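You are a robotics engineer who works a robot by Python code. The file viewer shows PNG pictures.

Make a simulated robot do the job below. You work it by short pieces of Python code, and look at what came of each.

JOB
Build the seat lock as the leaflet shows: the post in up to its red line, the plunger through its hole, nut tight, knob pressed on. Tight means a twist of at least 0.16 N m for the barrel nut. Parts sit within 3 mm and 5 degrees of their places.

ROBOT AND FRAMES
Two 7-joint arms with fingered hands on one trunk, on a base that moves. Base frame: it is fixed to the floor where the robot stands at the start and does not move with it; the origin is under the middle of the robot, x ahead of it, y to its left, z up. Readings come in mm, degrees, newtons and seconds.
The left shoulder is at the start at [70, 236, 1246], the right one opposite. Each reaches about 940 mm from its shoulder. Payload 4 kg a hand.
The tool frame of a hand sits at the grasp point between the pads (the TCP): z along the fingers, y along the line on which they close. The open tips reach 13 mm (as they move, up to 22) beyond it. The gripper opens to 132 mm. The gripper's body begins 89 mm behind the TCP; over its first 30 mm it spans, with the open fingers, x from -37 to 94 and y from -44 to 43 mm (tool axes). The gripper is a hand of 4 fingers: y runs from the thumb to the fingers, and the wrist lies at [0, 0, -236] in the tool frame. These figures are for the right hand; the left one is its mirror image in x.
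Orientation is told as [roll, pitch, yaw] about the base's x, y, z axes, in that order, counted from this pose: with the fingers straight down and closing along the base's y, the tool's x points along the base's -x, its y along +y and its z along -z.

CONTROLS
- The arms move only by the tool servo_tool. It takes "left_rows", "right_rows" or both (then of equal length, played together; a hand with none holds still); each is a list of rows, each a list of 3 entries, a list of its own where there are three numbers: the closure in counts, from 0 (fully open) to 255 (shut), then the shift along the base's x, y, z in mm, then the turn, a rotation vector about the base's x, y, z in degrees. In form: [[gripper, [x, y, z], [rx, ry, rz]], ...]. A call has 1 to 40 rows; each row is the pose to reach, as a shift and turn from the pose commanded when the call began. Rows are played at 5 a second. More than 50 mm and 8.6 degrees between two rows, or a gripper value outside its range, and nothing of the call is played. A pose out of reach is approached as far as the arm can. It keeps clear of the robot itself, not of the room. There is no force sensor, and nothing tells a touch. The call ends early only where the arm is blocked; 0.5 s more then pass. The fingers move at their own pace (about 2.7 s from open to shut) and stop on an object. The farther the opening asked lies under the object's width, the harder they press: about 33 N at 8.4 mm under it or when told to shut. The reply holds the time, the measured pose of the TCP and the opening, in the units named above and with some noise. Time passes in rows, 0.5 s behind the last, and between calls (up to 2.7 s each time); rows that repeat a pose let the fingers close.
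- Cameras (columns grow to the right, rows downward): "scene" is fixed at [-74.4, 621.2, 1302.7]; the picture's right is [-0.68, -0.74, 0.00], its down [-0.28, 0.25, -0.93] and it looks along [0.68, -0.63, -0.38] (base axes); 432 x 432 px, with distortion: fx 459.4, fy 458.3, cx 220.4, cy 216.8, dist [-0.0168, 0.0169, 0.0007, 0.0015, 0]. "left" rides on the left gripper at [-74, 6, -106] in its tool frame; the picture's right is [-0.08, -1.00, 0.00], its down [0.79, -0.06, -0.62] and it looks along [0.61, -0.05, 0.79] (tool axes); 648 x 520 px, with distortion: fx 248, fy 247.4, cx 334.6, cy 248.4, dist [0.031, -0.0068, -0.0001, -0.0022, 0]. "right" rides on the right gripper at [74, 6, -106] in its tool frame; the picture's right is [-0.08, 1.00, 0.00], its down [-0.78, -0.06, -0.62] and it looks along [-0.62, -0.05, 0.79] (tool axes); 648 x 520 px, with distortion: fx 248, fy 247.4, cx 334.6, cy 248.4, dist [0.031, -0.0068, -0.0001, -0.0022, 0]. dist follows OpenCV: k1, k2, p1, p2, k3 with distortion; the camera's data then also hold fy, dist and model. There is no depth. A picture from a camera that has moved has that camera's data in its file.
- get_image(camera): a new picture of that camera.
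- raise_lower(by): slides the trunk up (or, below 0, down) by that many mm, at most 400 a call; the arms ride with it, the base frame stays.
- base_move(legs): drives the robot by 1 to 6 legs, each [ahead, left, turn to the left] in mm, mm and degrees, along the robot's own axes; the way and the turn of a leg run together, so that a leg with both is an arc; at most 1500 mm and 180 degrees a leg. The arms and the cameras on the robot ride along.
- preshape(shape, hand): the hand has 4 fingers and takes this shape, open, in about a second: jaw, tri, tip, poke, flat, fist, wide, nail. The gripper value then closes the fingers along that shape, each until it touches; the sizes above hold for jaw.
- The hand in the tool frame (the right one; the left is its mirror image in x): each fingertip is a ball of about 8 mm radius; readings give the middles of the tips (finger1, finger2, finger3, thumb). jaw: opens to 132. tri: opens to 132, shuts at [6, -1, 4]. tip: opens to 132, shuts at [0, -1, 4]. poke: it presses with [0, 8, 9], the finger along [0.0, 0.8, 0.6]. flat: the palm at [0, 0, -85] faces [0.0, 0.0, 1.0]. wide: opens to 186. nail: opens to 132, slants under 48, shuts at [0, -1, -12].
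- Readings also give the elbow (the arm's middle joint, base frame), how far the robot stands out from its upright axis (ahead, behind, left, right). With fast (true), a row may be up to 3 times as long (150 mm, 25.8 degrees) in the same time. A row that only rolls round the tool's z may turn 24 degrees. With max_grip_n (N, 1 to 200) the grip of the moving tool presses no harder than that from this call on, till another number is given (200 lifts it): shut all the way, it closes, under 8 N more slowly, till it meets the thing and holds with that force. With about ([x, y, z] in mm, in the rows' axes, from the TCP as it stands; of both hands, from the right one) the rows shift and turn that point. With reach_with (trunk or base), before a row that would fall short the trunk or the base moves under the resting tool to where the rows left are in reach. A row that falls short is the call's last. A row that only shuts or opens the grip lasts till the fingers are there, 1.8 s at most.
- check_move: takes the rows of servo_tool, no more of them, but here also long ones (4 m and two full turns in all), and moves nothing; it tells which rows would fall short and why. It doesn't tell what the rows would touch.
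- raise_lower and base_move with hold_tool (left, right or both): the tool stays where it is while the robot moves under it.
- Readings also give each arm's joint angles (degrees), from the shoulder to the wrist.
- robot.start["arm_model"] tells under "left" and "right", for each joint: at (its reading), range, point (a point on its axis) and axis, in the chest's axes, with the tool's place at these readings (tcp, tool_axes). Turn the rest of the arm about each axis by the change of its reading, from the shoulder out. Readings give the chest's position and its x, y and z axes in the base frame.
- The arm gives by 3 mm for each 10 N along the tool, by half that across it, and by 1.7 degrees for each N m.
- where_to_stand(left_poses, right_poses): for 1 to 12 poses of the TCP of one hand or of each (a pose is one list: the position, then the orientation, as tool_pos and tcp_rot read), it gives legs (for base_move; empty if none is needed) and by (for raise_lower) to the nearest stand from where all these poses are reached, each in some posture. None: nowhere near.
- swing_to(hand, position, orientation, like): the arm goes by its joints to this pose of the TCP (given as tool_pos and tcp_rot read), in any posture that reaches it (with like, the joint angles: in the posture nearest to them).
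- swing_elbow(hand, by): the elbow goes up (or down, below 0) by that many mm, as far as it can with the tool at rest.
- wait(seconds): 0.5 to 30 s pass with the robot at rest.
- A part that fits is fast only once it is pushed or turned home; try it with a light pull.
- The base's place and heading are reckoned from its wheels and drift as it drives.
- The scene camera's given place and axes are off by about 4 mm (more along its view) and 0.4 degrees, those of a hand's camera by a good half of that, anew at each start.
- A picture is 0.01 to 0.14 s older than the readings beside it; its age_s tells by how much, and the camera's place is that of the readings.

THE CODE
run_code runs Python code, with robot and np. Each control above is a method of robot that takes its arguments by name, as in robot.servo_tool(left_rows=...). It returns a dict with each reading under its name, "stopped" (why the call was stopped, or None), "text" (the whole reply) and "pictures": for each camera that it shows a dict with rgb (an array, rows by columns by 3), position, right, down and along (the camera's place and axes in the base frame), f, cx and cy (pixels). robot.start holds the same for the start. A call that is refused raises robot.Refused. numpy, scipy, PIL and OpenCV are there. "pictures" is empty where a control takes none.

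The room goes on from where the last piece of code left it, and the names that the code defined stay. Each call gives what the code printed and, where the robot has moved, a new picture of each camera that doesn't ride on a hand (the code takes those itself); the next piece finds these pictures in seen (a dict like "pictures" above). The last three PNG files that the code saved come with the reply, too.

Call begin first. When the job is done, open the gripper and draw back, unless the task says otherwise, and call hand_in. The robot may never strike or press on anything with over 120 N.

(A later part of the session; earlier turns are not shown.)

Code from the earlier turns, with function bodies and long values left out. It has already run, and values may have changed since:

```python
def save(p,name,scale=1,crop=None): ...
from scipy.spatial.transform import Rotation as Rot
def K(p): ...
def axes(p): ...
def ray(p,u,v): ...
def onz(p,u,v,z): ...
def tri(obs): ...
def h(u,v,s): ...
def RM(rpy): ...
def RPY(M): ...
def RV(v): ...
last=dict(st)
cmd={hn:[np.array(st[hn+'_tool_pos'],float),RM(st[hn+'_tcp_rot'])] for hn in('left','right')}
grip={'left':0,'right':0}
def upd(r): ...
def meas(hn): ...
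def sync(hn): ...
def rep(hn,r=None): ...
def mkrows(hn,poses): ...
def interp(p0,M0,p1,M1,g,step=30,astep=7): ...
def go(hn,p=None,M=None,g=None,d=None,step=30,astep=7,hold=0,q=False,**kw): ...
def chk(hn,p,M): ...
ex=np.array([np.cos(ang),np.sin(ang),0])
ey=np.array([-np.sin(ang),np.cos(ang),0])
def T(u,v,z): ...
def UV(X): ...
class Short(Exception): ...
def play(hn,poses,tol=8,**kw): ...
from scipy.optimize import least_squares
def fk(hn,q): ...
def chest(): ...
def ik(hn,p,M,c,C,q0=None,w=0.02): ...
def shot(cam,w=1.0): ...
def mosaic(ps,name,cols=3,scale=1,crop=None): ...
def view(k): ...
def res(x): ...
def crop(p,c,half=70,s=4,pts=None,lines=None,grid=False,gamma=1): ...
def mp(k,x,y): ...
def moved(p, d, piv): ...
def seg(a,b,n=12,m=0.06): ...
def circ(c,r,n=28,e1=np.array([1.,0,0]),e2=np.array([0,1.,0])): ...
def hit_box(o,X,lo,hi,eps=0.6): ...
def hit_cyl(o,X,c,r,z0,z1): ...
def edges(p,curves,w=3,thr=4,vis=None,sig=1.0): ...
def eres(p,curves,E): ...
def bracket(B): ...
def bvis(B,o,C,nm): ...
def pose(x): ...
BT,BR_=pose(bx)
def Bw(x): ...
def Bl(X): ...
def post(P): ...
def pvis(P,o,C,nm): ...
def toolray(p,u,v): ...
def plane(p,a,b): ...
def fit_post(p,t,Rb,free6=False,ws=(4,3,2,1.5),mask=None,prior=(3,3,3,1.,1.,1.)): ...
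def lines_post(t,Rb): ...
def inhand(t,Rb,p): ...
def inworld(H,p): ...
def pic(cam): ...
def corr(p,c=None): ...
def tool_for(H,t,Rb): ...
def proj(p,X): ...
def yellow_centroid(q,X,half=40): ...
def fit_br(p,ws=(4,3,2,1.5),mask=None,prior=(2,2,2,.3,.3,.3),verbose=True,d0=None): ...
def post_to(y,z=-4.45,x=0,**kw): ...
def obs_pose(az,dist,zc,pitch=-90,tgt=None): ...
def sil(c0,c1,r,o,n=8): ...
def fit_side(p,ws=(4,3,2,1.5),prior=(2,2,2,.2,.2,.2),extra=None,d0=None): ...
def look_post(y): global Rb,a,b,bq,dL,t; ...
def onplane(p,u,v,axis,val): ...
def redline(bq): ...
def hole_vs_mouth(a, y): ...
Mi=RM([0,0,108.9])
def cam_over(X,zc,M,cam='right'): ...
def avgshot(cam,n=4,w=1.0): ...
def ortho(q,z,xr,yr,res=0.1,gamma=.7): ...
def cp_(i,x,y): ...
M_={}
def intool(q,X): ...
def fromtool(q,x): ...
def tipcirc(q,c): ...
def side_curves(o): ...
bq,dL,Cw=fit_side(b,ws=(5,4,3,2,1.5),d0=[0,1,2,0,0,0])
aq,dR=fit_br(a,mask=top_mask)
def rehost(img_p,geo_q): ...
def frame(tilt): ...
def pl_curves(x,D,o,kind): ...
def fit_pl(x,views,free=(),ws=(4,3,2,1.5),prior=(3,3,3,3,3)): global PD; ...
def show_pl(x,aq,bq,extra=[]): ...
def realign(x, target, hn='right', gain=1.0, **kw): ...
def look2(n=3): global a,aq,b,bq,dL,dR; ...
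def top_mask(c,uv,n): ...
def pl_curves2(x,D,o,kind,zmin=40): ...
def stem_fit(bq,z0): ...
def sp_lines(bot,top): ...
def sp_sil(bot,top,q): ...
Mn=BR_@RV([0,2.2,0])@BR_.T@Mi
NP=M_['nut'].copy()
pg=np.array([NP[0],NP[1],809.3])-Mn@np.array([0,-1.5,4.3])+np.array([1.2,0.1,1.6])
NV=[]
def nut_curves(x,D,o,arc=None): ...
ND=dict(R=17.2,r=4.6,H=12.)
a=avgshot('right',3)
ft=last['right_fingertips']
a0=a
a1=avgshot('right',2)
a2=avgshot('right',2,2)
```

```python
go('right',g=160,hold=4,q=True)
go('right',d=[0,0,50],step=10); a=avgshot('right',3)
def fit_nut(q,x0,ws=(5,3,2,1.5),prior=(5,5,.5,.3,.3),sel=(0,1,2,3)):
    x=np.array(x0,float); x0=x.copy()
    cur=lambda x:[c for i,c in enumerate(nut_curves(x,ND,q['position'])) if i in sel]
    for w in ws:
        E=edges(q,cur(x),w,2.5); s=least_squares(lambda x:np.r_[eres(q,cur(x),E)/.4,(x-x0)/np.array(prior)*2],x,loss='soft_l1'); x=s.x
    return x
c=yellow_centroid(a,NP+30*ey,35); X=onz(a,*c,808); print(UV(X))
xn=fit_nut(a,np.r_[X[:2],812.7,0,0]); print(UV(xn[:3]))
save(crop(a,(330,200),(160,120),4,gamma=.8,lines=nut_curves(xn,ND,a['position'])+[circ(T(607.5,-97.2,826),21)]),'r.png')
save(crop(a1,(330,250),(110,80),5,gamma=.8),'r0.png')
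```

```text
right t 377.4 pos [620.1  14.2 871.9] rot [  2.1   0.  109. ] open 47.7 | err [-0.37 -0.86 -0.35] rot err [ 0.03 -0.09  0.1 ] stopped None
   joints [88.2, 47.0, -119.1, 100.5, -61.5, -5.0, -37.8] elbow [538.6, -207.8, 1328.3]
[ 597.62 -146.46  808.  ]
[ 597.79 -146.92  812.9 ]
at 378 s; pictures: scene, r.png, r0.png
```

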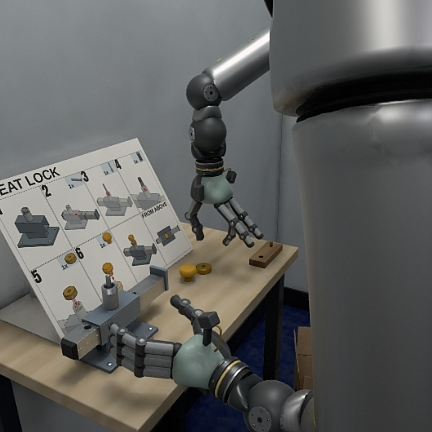

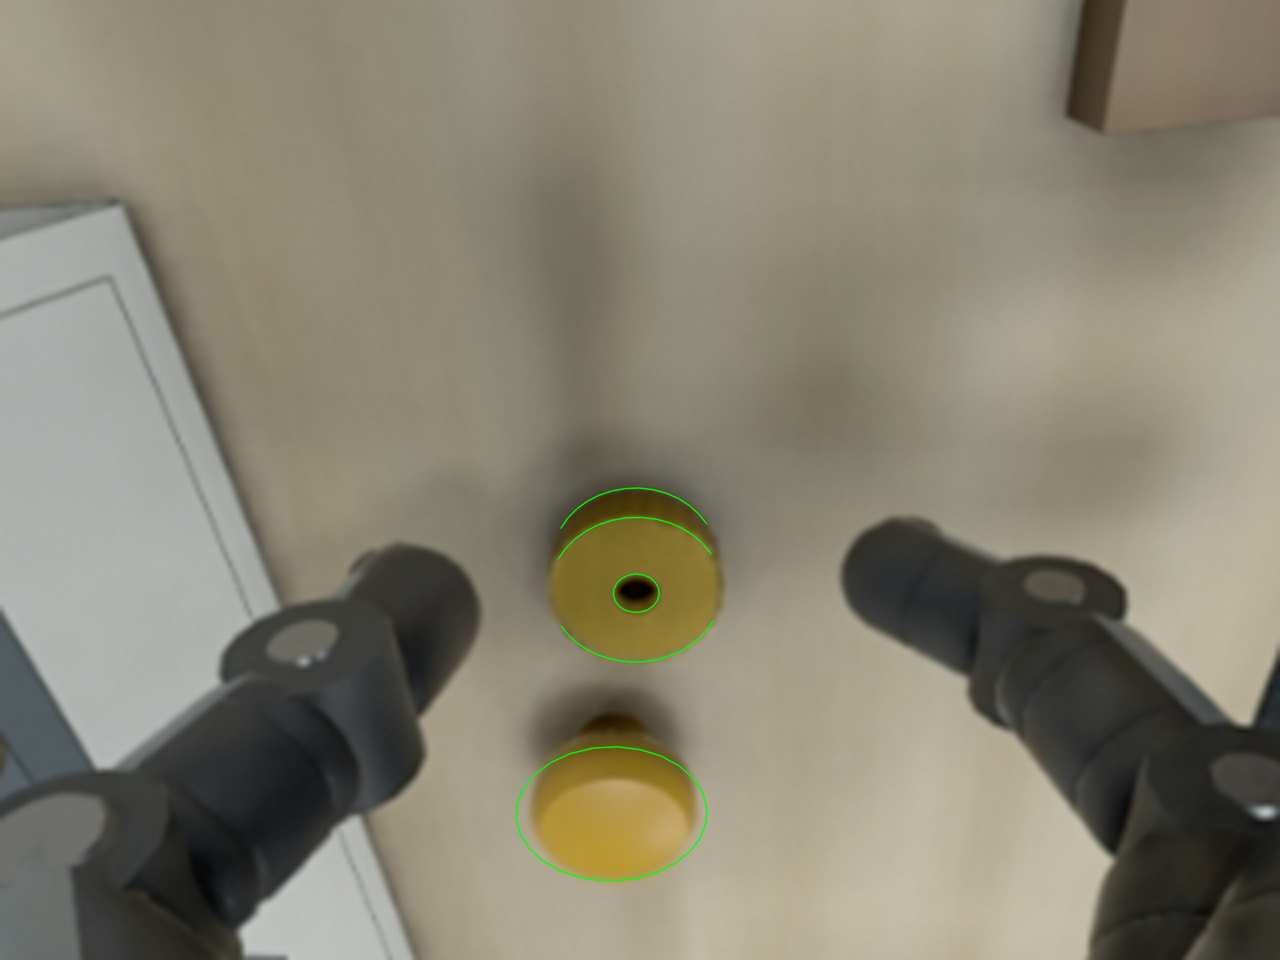

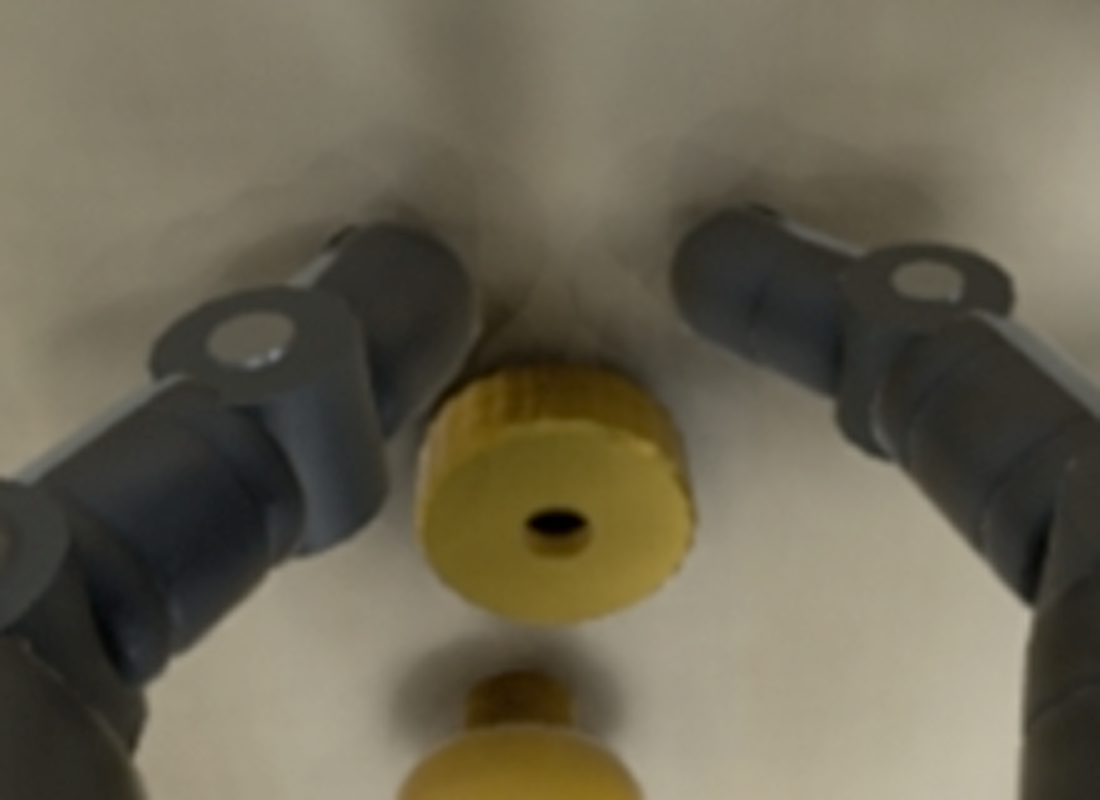

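```python
NP=xn[:3].copy()
r=upd(robot.preshape(shape='tri',hand='right')); grip['right']=0
go('right',g=160,hold=4,q=True,max_grip_n=6)
pg=np.array([NP[0],NP[1],809.3])-Mn@np.array([6,-1.2,4.3])+np.array([0.6,0.2,1.4])
go('right',pg+[0,0,25],step=10,q=True); go('right',pg+[0,0,4],step=5)
for i in range(6):
    a=avgshot('right',2,0.5); x_=fit_nut(a,np.r_[NP,0,0],ws=(3,2,1.5),prior=(3,3,3,.2,.2),sel=(0,1,2,3))
    print(round(cmd['right'][0][2],1),'meas z',a['tcp'][0][2].round(1),'nut in tool',intool(a,x_[:3]),'px',proj(a,x_[:3])[0],'plate corner?',last['right_fingertips'][0][2],last['right_fingertips'][1][2],last['right_fingertips'][3][2],last['right_tcp_rot'])
    if i<5: go('right',d=[0,0,-1.2],q=True)
save(crop(a,(332,215),(90,60),7,gamma=.7,grid=True,lines=nut_curves(x_,ND,a['position'])),'r.png')
```

```text
right t 385.4 pos [610.7  52.5 817.4] rot [  2.2   0.1 108.9] open 49.2 | err [-0.67 -1.25 -1.64] rot err [-0.09 -0.03 -0.  ] stopped None
   joints [82.4, 38.6, -120.6, 93.8, -56.3, -6.5, -35.6] elbow [552.7, -166.0, 1294.5]
819.0 meas z 817.1 nut in tool [ 5.49 -0.88  4.5 ] px [332.   220.12] plate corner? 5.0 4.8 4.1 [2.2, 0.1, 108.9]
817.8 meas z 815.4 nut in tool [ 5.48 -1.31  3.29] px [331.18 221.39] plate corner? 5.0 4.8 4.1 [2.2, 0.1, 108.9]
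816.6 meas z 815.3 nut in tool [ 5.05 -1.86  3.13] px [330.2  222.32] plate corner? 5.0 4.8 4.1 [2.1, 0.1, 108.9]
815.4 meas z 814.7 nut in tool [ 5.55 -0.76  2.02] px [332.19 222.51] plate corner? 5.0 4.8 3.4 [2.0, 0.1, 109.0]
814.2 meas z 814.3 nut in tool [ 5.69 -0.6   2.13] px [332.49 222.15] plate corner? 5.0 4.8 4.1 [1.6, 0.2, 108.8]
813.0 meas z 815.1 nut in tool [ 5.88 -0.49  1.84] px [332.65 222.11] plate corner? 5.0 4.8 4.4 [1.4, 0.3, 108.7]
at 391 s; pictures: scene, r.png
```

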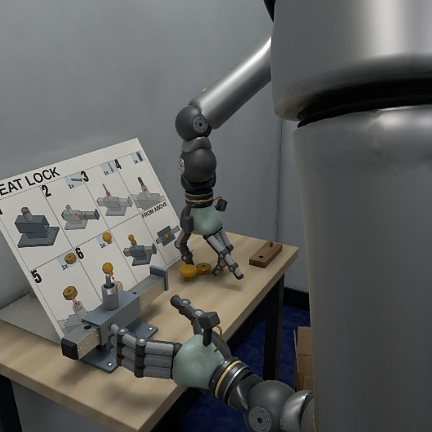

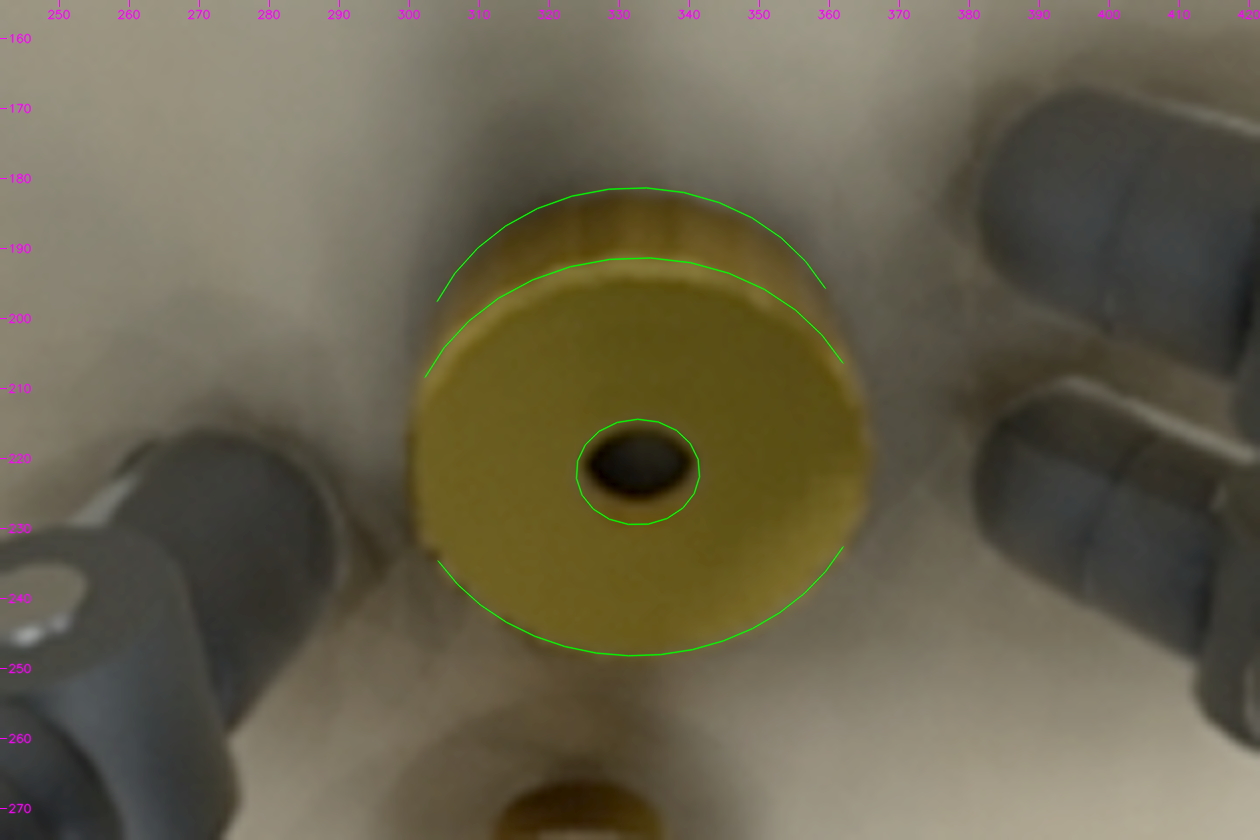

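```python
Mn=BR_@RV([0,0.3,0])@BR_.T@Mi
p=cmd['right'][0].copy(); p[2]=819; go('right',p,Mn,step=3,q=True); p[2]=815.0; go('right',p,step=1)
ims=[]
def nutlook():
    global a,x_
    a=avgshot('right',2,0.5); x_=fit_nut(a,np.r_[NP,0,0],ws=(4,3,2,1.5),prior=(3,3,3,.3,.3))
    print(last['right_opening'],'nut in tool',intool(a,x_[:3]),'px',proj(a,x_[:3])[0],last['right_fingertips'],last['right_tcp_rot'])
    ims.append(crop(a,(332,215),(65,55),4,gamma=.7,grid=True))
nutlook()
for g in(180,192,200):
    go('right',g=g,hold=6,q=True,max_grip_n=6); nutlook()
mosaic(ims,'r.png',2)
```

```text
right t 392.8 pos [611.   53.  814.4] rot [  0.2   0.4 108.7] open 49.4 | err [-0.37 -0.75 -0.6 ] rot err [-0.35 -0.22 -0.2 ] stopped None
   joints [81.9, 39.2, -120.6, 95.1, -55.3, -9.3, -35.0] elbow [554.7, -165.6, 1291.6]
49.4 nut in tool [ 6.31 -1.18  1.55] px [331.26 221.8 ] [[23.0, 31.8, 5.0], [0.3, 32.4, 4.8], [-22.4, 103.2, -13.4], [-0.1, -35.8, 3.7]] [0.2, 0.4, 108.7]
38.8 nut in tool [6.73 0.61 0.6 ] px [334.63 221.86] [[23.5, 26.1, 4.4], [-0.2, 25.9, 4.3], [-22.7, 98.1, -8.3], [0.5, -27.3, 3.1]] [0.4, 0.3, 108.8]
30.4 nut in tool [6.98 0.54 1.54] px [334.46 220.48] [[23.3, 21.1, 5.5], [0.5, 24.6, 5.4], [-22.8, 99.2, -8.4], [0.1, -25.1, 2.9]] [0.4, 0.3, 108.8]
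31.4 nut in tool [ 5.52 -0.35  3.83] px [332.99 220.67] [[23.5, 19.8, 4.2], [0.0, 23.9, 5.2], [-23.3, 92.0, -3.4], [0.5, -23.9, 2.5]] [0.4, 0.3, 108.8]
at 400 s; pictures: scene, r.png
```

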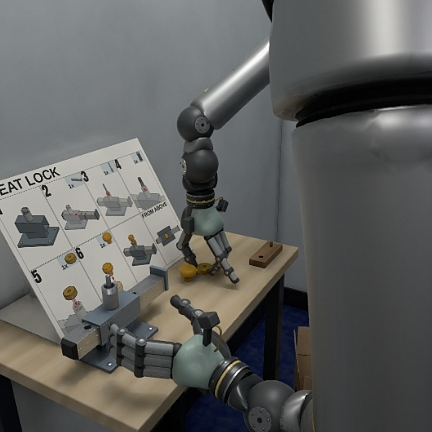

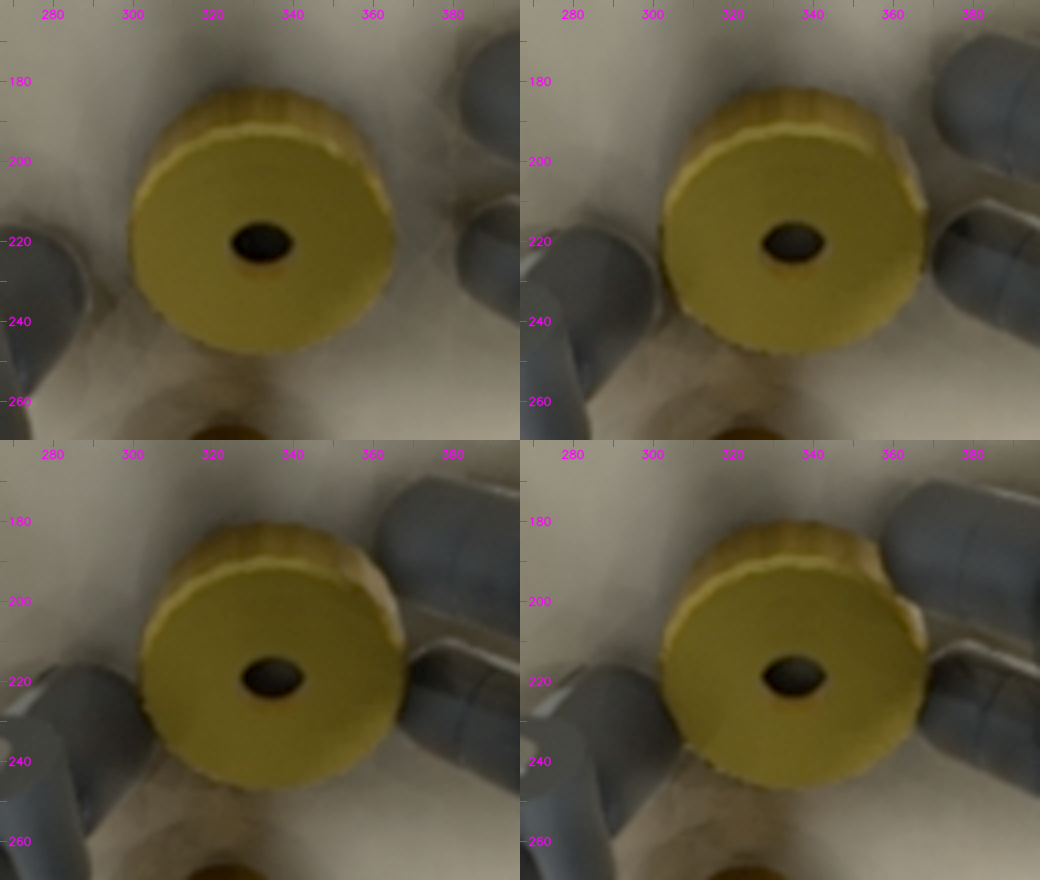

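```python
ims=[]
go('right',g=215,hold=6,q=True,max_grip_n=7); nutlook()
go('right',d=[0,0,6],step=1.5); NP=NP+[0,0,5.5]; nutlook()
upd(robot.wait(seconds=3)); nutlook()
mosaic(ims,'r.png',3)
```

```text
28.5 nut in tool [ 5.45 -0.61  4.34] px [332.52 220.32] [[23.0, 18.7, 5.9], [0.2, 23.1, 5.4], [-23.6, 79.2, 2.7], [0.4, -23.3, 2.2]] [0.5, 0.3, 108.8]
right t 403.8 pos [609.8  54.1 818.1] rot [  0.5   0.3 108.8] open 27.8 | err [-1.57  0.35 -2.9 ] rot err [-0.35  0.09 -0.1 ] stopped None
   joints [82.4, 39.4, -120.4, 95.7, -55.9, -9.1, -34.7] elbow [556.6, -167.7, 1294.9]
28.0 nut in tool [6.21 0.34 3.95] px [334.19 219.35] [[23.0, 18.7, 5.9], [0.4, 23.1, 5.8], [-23.1, 82.1, 1.3], [0.4, -23.3, 2.2]] [0.5, 0.3, 108.8]
28.0 nut in tool [ 5.88 -0.18  4.53] px [333.27 219.37] [[23.0, 18.7, 5.9], [0.4, 23.1, 5.8], [-23.1, 82.1, 1.3], [0.4, -23.3, 2.2]] [0.5, 0.3, 108.8]
at 408 s; pictures: scene, r.png
```

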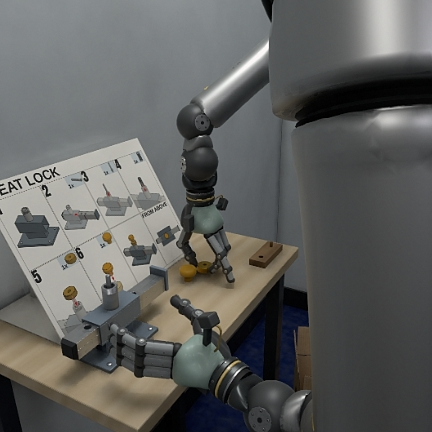

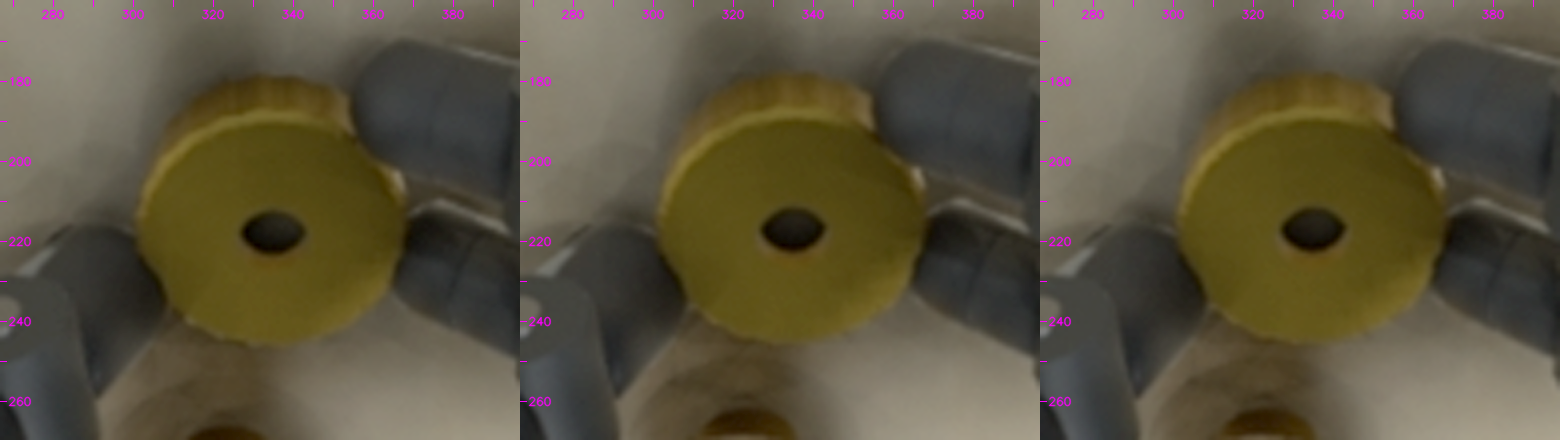

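```python
def holepos(q,c=(334,218)):
    im=q['rgb'][c[1]-9:c[1]+10,c[0]-12:c[0]+13].astype(float); yel=im[...,0]+im[...,1]-2*im[...,2]
    w=np.clip((np.median(yel[[0,-1]])*0.55-yel),0,None); Y,X=np.mgrid[c[1]-9:c[1]+10,c[0]-12:c[0]+13]; return np.array([(w*X).sum(),(w*Y).sum()])/w.sum()
print(holepos(a))
go('right',d=[0,0,6],step=2,q=True)
go('right',d=-20*ey,step=6,q=True); go('right',d=-55*ex,step=8,q=True); a=avgshot('right',2,.5); print(holepos(a))
go('right',T(545,-40,cmd['right'][0][2]),step=10); a=avgshot('right',2,.5); print(holepos(a))
b=avgshot('left',3,0)
save(crop(b,proj(b,cmd['right'][0])[0],(70,55),8,gamma=.8),'l.png'); save(crop(a,(332,215),(65,55),6,gamma=.7,grid=True),'r.png')
```

```text
[334.78 217.27]
[334.75 216.76]
right t 415.3 pos [528.5 135.1 824.5] rot [  0.4   0.4 108.6] open 28.0 | err [-1.5   1.95 -2.5 ] rot err [-0.41 -0.03 -0.3 ] stopped None
   joints [79.1, 29.2, -116.7, 102.8, -60.9, -15.9, -18.1] elbow [560.0, -108.5, 1280.3]
[334.71 216.5 ]
at 416 s; pictures: scene, l.png, r.png
```

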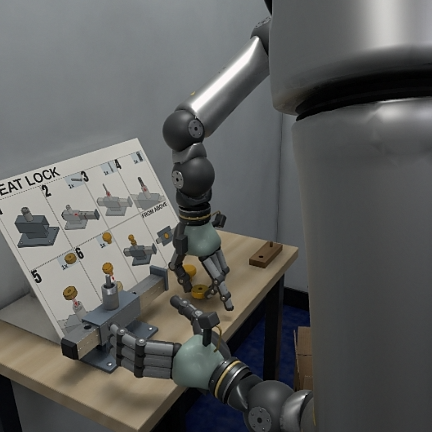

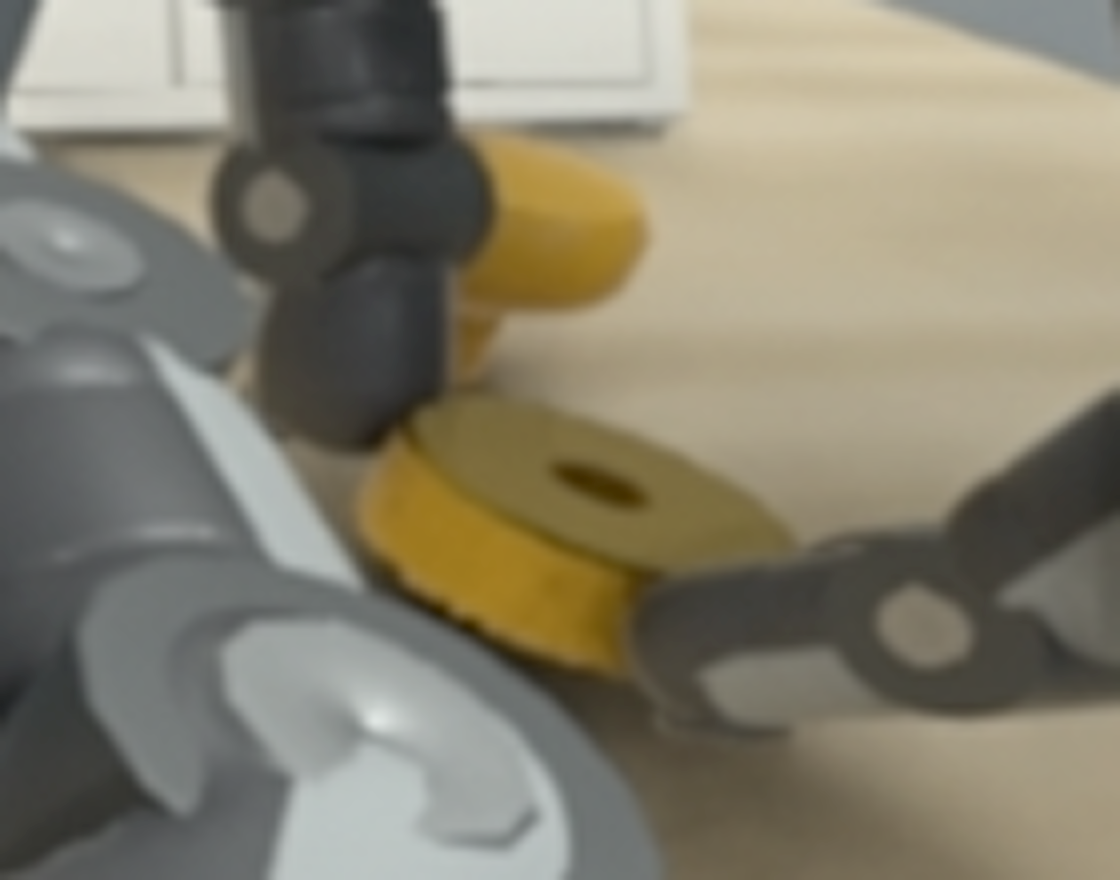

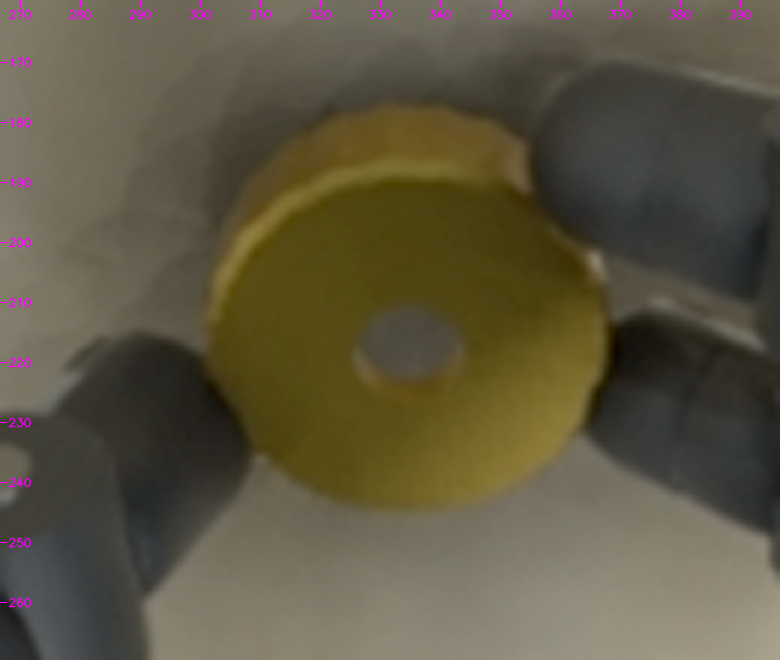

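```python
p=cmd['right'][0].copy(); p[2]=815.6; go('right',p,step=3,hold=1)
go('right',g=160,hold=5,q=True)
go('right',d=[0,0,40],step=10,q=True)
a=avgshot('right',3); c=yellow_centroid(a,T(545,-50,808),35); X=onz(a,*c,808)
xn=fit_nut(a,np.r_[X[:2],812.7,0,0]); NP=xn[:3].copy(); print(UV(NP))
r=upd(robot.preshape(shape='jaw',hand='right')); grip['right']=0
go('right',g=160,hold=4,q=True,max_grip_n=6)
pg=np.array([NP[0],NP[1],0])-Mn@np.array([0,-0.5,0])+np.array([0.9,-0.4,0]); pg[2]=815.0
go('right',pg+[0,0,20],step=10,q=True); go('right',pg+[0,0,4],step=5,q=True); go('right',pg,step=1)
ims=[]; nutlook(); mosaic(ims,'r.png',1,1.5)
```

```text
right t 417.4 pos [529.7 133.3 814.1] rot [  0.4   0.3 108.7] open 28.0 | err [-0.3   0.15 -1.5 ] rot err [-0.32 -0.   -0.2 ] stopped None
   joints [77.9, 29.0, -117.2, 101.5, -59.8, -16.4, -19.2] elbow [564.4, -103.7, 1272.9]
[543.64 -48.5  812.63]
right t 428.9 pos [530.3 123.7 813.9] rot [  0.3   0.3 108.7] open 49.4 | err [-1.5  -0.39 -1.1 ] rot err [-0.28 -0.1  -0.2 ] stopped None
   joints [78.2, 30.3, -117.6, 102.3, -59.3, -16.7, -19.9] elbow [557.5, -114.5, 1273.7]
49.4 nut in tool [-0.06 -0.52  1.56] px [333.53 231.83] [[23.3, 32.4, 5.7], [-0.3, 32.8, 4.8], [-23.2, 33.6, 5.6], [0.2, -34.1, 3.6]] [0.3, 0.2, 108.7]
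at 429 s; pictures: scene, r.png
```

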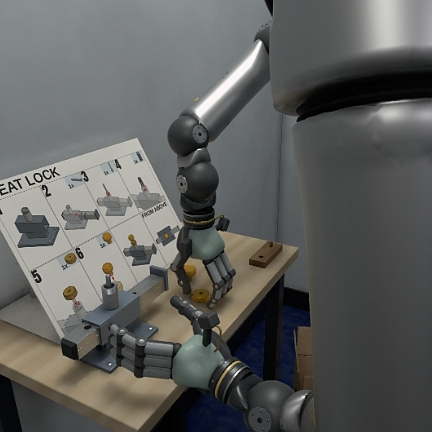

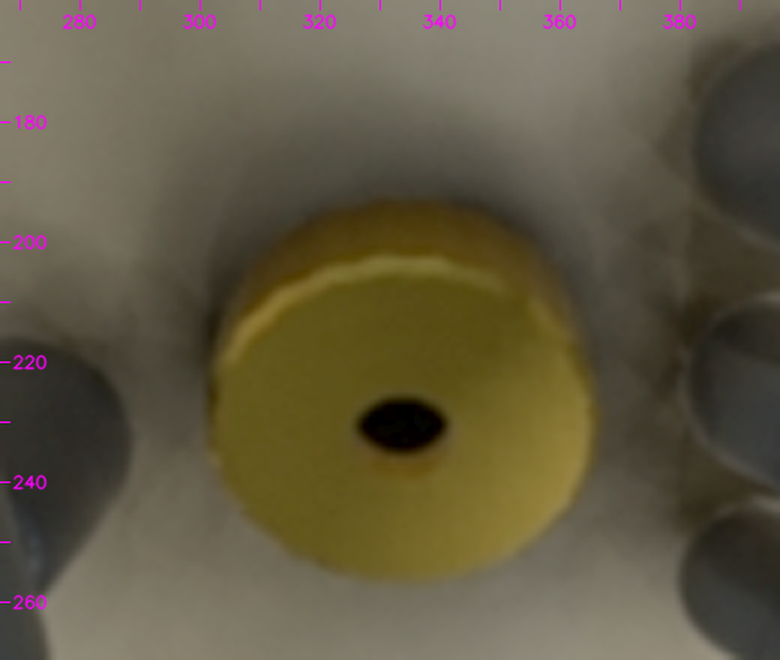

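```python
ims=[]
def nl():
    global a
    a=avgshot('right',2,0.5); print(last['time_s'],last['right_opening'],holepos(a,(334,229)),last['right_fingertips'],last['right_tcp_rot'])
    ims.append(crop(a,(334,228),(60,55),4,gamma=.7,grid=True))
nl()
for g in(182,200,220,240):
    go('right',g=g,hold=4,q=True,max_grip_n=6); nl()
mosaic(ims,'r.png',3)
```

```text
429.9 49.2 [333.57 230.42] [[23.3, 32.4, 5.7], [-0.3, 32.8, 4.8], [-23.2, 33.6, 5.6], [0.2, -34.1, 3.6]] [0.3, 0.2, 108.7]
431.9 36.8 [337.13 229.8 ] [[22.5, 26.9, 5.4], [-0.4, 26.8, 4.9], [-22.6, 26.4, 5.2], [-0.3, -27.6, 3.4]] [0.2, 0.1, 108.8]
433.9 31.2 [338.34 230.53] [[22.9, 20.6, 3.5], [-0.4, 25.0, 4.9], [-22.8, 20.9, 4.2], [0.3, -22.7, 3.5]] [0.5, 0.2, 108.9]
435.6 31.2 [338.31 230.54] [[22.9, 20.6, 3.5], [-0.4, 25.0, 4.9], [-22.8, 20.9, 4.2], [0.3, -22.7, 3.5]] [0.5, 0.2, 108.9]
437.2 31.2 [338.29 230.62] [[22.9, 20.6, 3.5], [-0.4, 25.0, 4.9], [-22.8, 20.9, 4.2], [0.3, -22.7, 3.5]] [0.5, 0.2, 108.9]
at 437 s; pictures: scene, r.png
```

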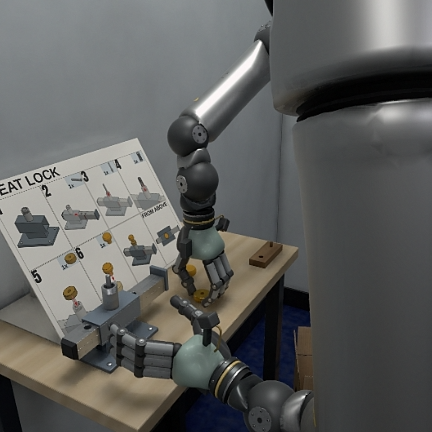

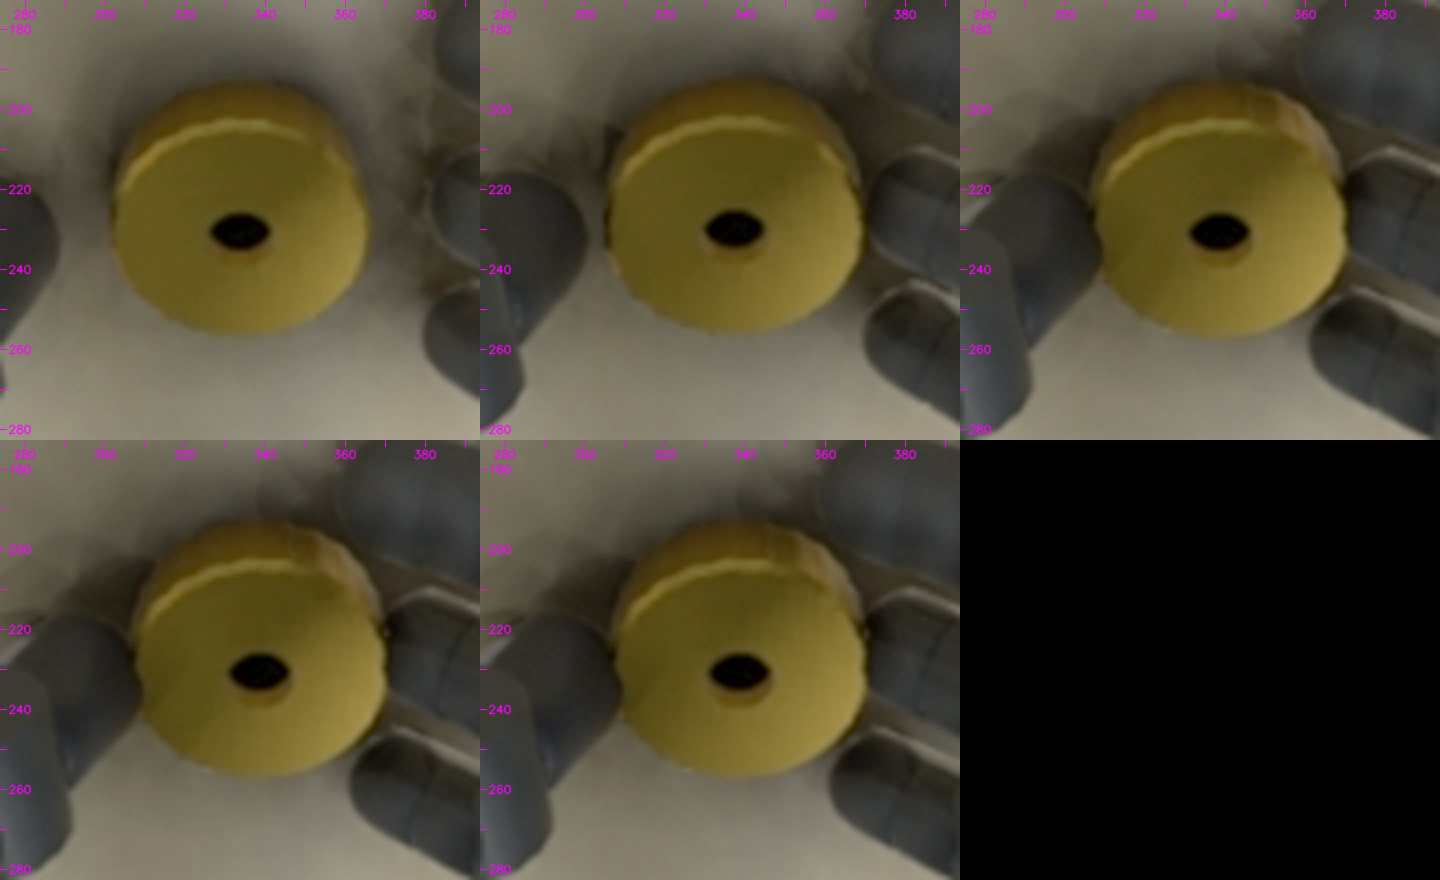

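```python
ims=[]
go('right',d=[0,0,10],step=1.5); nl()
upd(robot.wait(seconds=4)); nl()
go('right',d=[0,0,8],step=8,q=True); nl()
mosaic(ims,'r.png',3)
```

```text
right t 438.8 pos [531.  123.9 823.3] rot [  0.3   0.3 108.8] open 30.9 | err [-0.8  -0.19 -1.7 ] rot err [-0.28 -0.1  -0.1 ] stopped None
   joints [79.0, 30.9, -117.1, 103.6, -60.1, -16.5, -19.3] elbow [560.7, -114.9, 1278.1]
439.3 30.9 [338.31 230.35] [[22.9, 20.6, 3.5], [-0.4, 25.0, 4.9], [-22.8, 20.9, 4.2], [0.3, -22.7, 3.5]] [0.3, 0.3, 108.7]
443.8 30.9 [338.31 230.37] [[22.9, 20.6, 3.5], [-0.4, 25.0, 4.9], [-22.8, 20.9, 4.2], [0.3, -22.7, 3.5]] [0.3, 0.3, 108.7]
445.0 28.9 [337.48 229.99] [[22.6, 19.6, 4.1], [-0.4, 25.0, 4.9], [-22.8, 20.9, 4.2], [0.3, -22.7, 3.5]] [0.3, 0.2, 108.7]
at 445 s; pictures: scene, r.png
```

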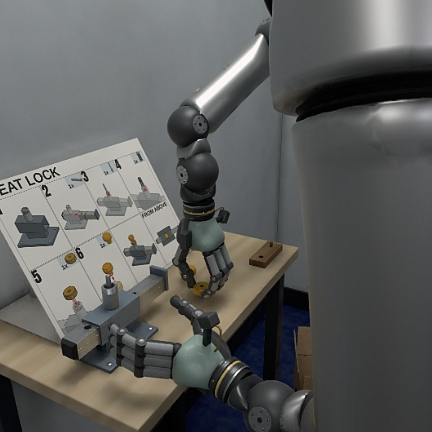

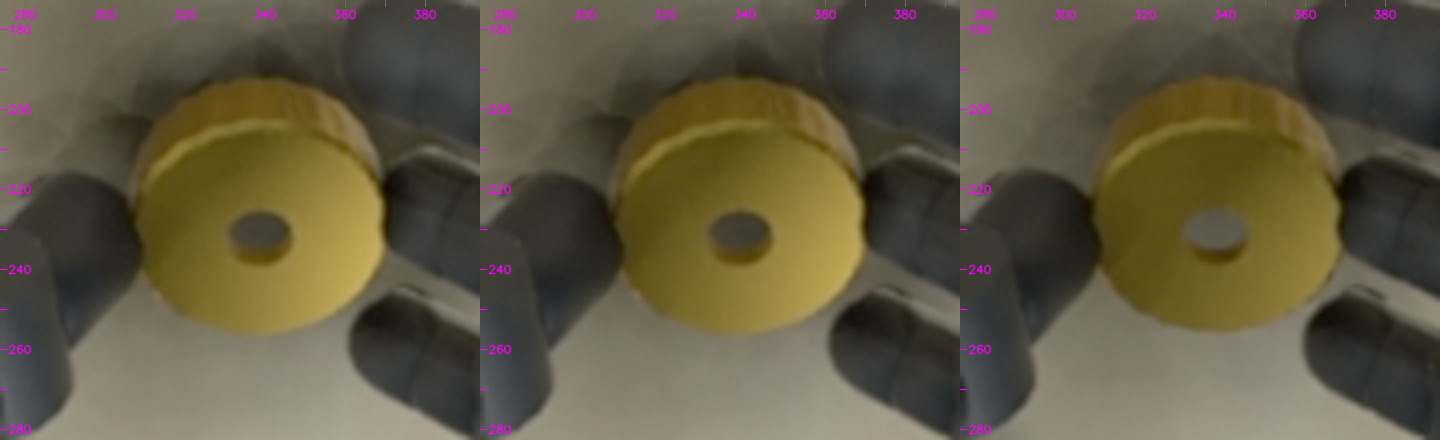

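```python
def smooth(hn,p,M=None,vmax=12,g=None,**kw):
    p0,M0=cmd[hn]; p=np.array(p,float); M=M0 if M is None else M; g=grip[hn] if g is None else g
    rv=Rot.from_matrix(M@M0.T).as_rotvec(degrees=True)
    n=int(max(3,np.ceil(np.linalg.norm(p-p0)/vmax*1.57),np.ceil(np.linalg.norm(rv)/7*1.57)))
    ss=(1-np.cos(np.pi*np.arange(1,n+1)/n))/2
    r=play(hn,[(g,p0+(p-p0)*s_,RV(rv*s_)@M0) for s_ in ss],**kw); rep(hn); return r
ims=[]
p=cmd['right'][0].copy(); p[2]=972; smooth('right',p,vmax=14); nl()
smooth('right',np.array([BT[0],BT[1],968])+Mn@np.array([0,-1.5,0])+[1,0,0],vmax=16)
look2(2); print(holepos(a,(336,229)))
save(crop(bq,(330,105),(60,60),7,grid=True,lines=[Bw(seg([0,0,0],[0,0,130]))]),'l.png')
save(crop(aq,(334,205),(60,60),7,gamma=.7,grid=True,lines=[Bw(seg([0,0,0],[0,0,130])),Bw(circ([0,0,39.5],12.3))]),'r.png')
```

```text
right t 448.7 pos [531.6 122.1 971.2] rot [  0.3   0.2 108.7] open 28.9 | err [-0.2  -1.99 -0.8 ] rot err [-0.19 -0.06 -0.2 ] stopped None
   joints [98.8, 34.9, -113.7, 120.0, -70.5, -2.7, -6.8] elbow [564.4, -139.6, 1383.1]
449.2 28.9 [337.73 231.23] [[22.6, 19.6, 4.1], [-0.4, 25.0, 4.9], [-22.8, 20.9, 4.2], [0.3, -22.7, 3.5]] [0.4, 0.1, 108.7]
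right t 454.0 pos [523.7 327.5 966.9] rot [  0.3   0.2 108.7] open 28.4 | err [ 0.37  0.93 -1.09] rot err [-0.19 -0.06 -0.2 ] stopped None
   joints [97.0, 1.5, -111.9, 89.3, -68.7, 7.4, -2.1] elbow [544.1, 61.5, 1379.0]
side fit d [ 1.22 -1.97  1.05 -0.07  0.1  -0.  ] n 69 med 0.25
bracket fit d [-1.11 -0.2  -2.72 -0.27 -0.11 -0.08] n 65 med 0.23
[338.76 230.3 ]
at 455 s; pictures: scene, l.png, r.png
```

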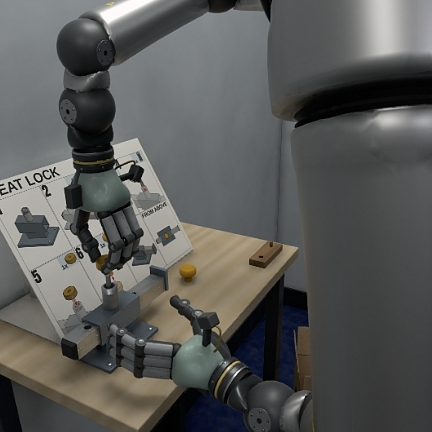

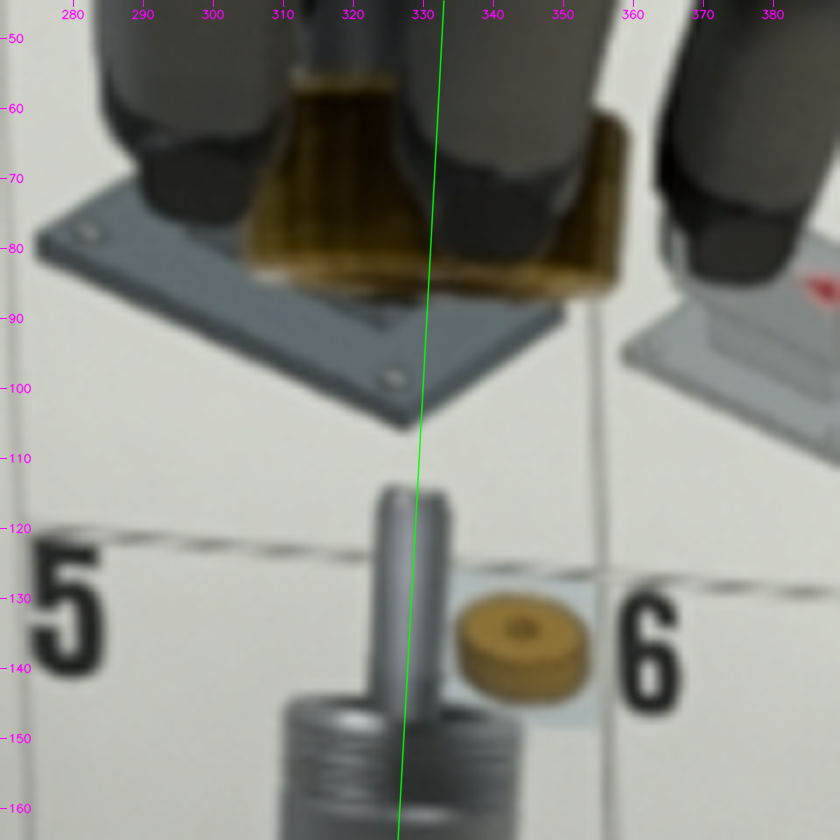

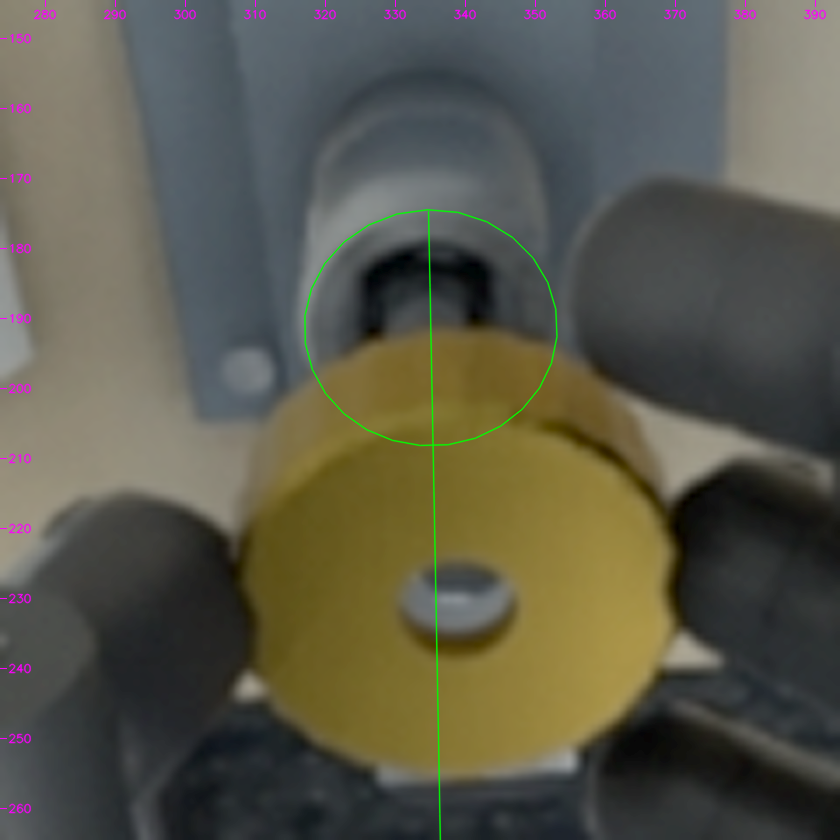

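```python
ND=dict(R=17.3,r=4.6,H=12.,ch=1.2)
def arcs(cc,r,a0_,t0,t1,n,e1,e2):
    t=a0_+np.radians(np.linspace(t0,t1,n))[:,None]; return cc+r*(np.cos(t)*e1+np.sin(t)*e2)
def nut2(x,D,o,kind):
    c=np.array(x[:3]); F=RV([x[3],x[4],0]); e1,e2,up=F.T; v=o-c; a0_=np.arctan2(v@e2,v@e1); R_,H,ch=D['R'],D['H'],D['ch']
    if kind=='R':
        C=[arcs(c,D['r'],a0_,-100,100,12,e1,e2),arcs(c,R_-ch,a0_,130,230,16,e1,e2),arcs(c-up*(H-ch),R_,a0_,-55,55,16,e1,e2),arcs(c,R_-ch,a0_,-50,50,12,e1,e2)]
    else:
        s_=sil(c-up*(H-ch-.5),c-up*(ch+.5),R_,o,8)
        C=s_+[arcs(c-up*H,R_-ch,a0_,95,265,22,e1,e2),arcs(c,R_-ch,a0_,-50,-15,6,e1,e2),arcs(c,R_-ch,a0_,58,80,4,e1,e2)]
    return [Bw(c) for c in C]
def fit_n(x,views,free=(),ws=(3,2,1.5),prior=(3,3,3,4,4),maskL=None):
    global ND
    x0=np.array(x,float); y=np.r_[x0,[ND[k] for k in free]]; y0=y.copy()
    for w in ws:
        D=dict(ND,**dict(zip(free,y[5:]))); Es=[]
        for q,k in views:
            C=nut2(y,D,Bl(q['position']),k); Es.append(edges(q,C,w,2.5,[maskL(proj(q,c)) for c in C] if (k=='L' and maskL) else None))
        def f(y):
            D=dict(ND,**dict(zip(free,y[5:])))
            return np.concatenate([eres(q,nut2(y,D,Bl(q['position']),k),E)/.4 for (q,k),E in zip(views,Es)]+[(y[:5]-x0)/np.array(prior),(y[5:]-y0[5:])/.5])
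        s=least_squares(f,y,loss='soft_l1'); y=s.x
    ND=dict(ND,**dict(zip(free,y[5:]))); print('nut top',y[:3],'tilt',y[3:5],'med',round(np.median(np.abs(s.fun))*.4,2)); return y[:5]
X,e=tri([(aq,338.8,231.5),(bq,332.6,59.5)]); print(Bl(X),e)
xN=fit_n(np.r_[Bl(X),0,0],[(aq,'R'),(bq,'L')],free=('R','r','H','ch'),maskL=lambda uv:~((uv[:,0]<311)&(uv[:,1]<76))); print(ND)
def show_n(x,cl=(330,85)):
    mosaic([crop(aq,(336,220),(48,48),8,gamma=.7,lines=nut2(x,ND,Bl(aq['position']),'R')),crop(bq,cl,(48,48),8,gamma=.7,lines=nut2(x,ND,Bl(bq['position']),'L'))],'r.png',2)
show_n(xN)
```

```text
[-1.59 -0.45 89.75] [0.5 0.5]
nut top [-1.68 -0.48 89.68] tilt [-0.2 -1.5] med 0.29
{'R': np.float64(17.182113110996635), 'r': np.float64(4.5181996861529194), 'H': np.float64(12.66103063538511), 'ch': np.float64(1.0777748664987885)}
at 455 s; pictures: r.png
```

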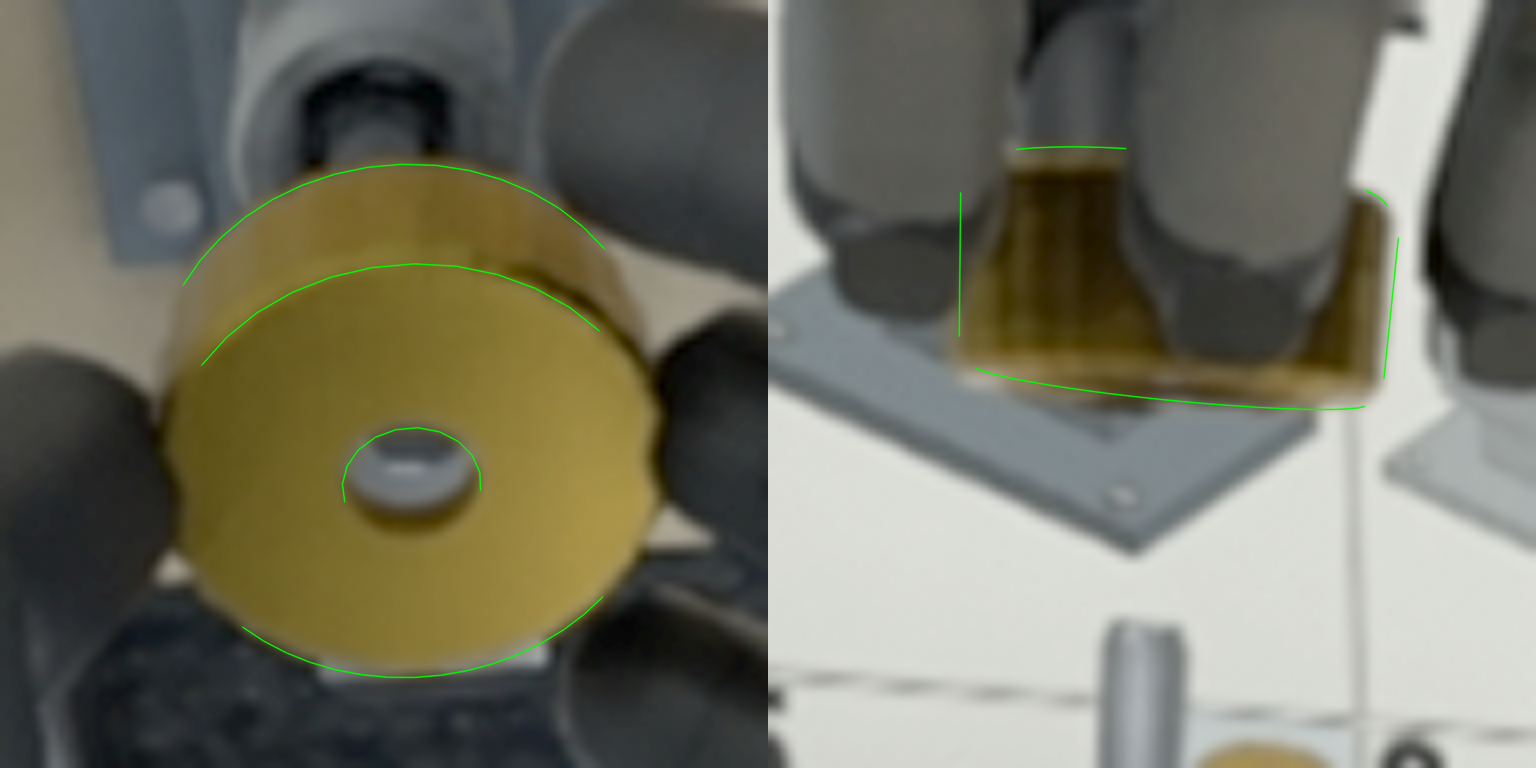

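```python
mL=lambda uv:~((uv[:,0]<311)&(uv[:,1]<76))
for t0 in(-2,-4):
    ND=dict(R=17.2,r=4.55,H=12.4,ch=1.1)
    xN=fit_n(np.r_[-1.6,0.1,89.7,t0,-1.5],[(aq,'R'),(bq,'L')],free=('R','r','H','ch'),maskL=mL,ws=(2,1.5,1.5)); print(ND)
show_n(xN)
```

```text
nut top [-1.68 -0.42 89.6 ] tilt [-0.73 -1.62] med 0.3
{'R': np.float64(17.111760043835154), 'r': np.float64(4.540564884438398), 'H': np.float64(12.67827382925677), 'ch': np.float64(0.9534851561314895)}
nut top [-1.72  0.03 89.05] tilt [-2.96 -2.43] med 0.19
{'R': np.float64(17.123779386696103), 'r': np.float64(4.632322164359262), 'H': np.float64(12.611848932211625), 'ch': np.float64(0.5816327445718706)}
at 455 s; pictures: r.png
```

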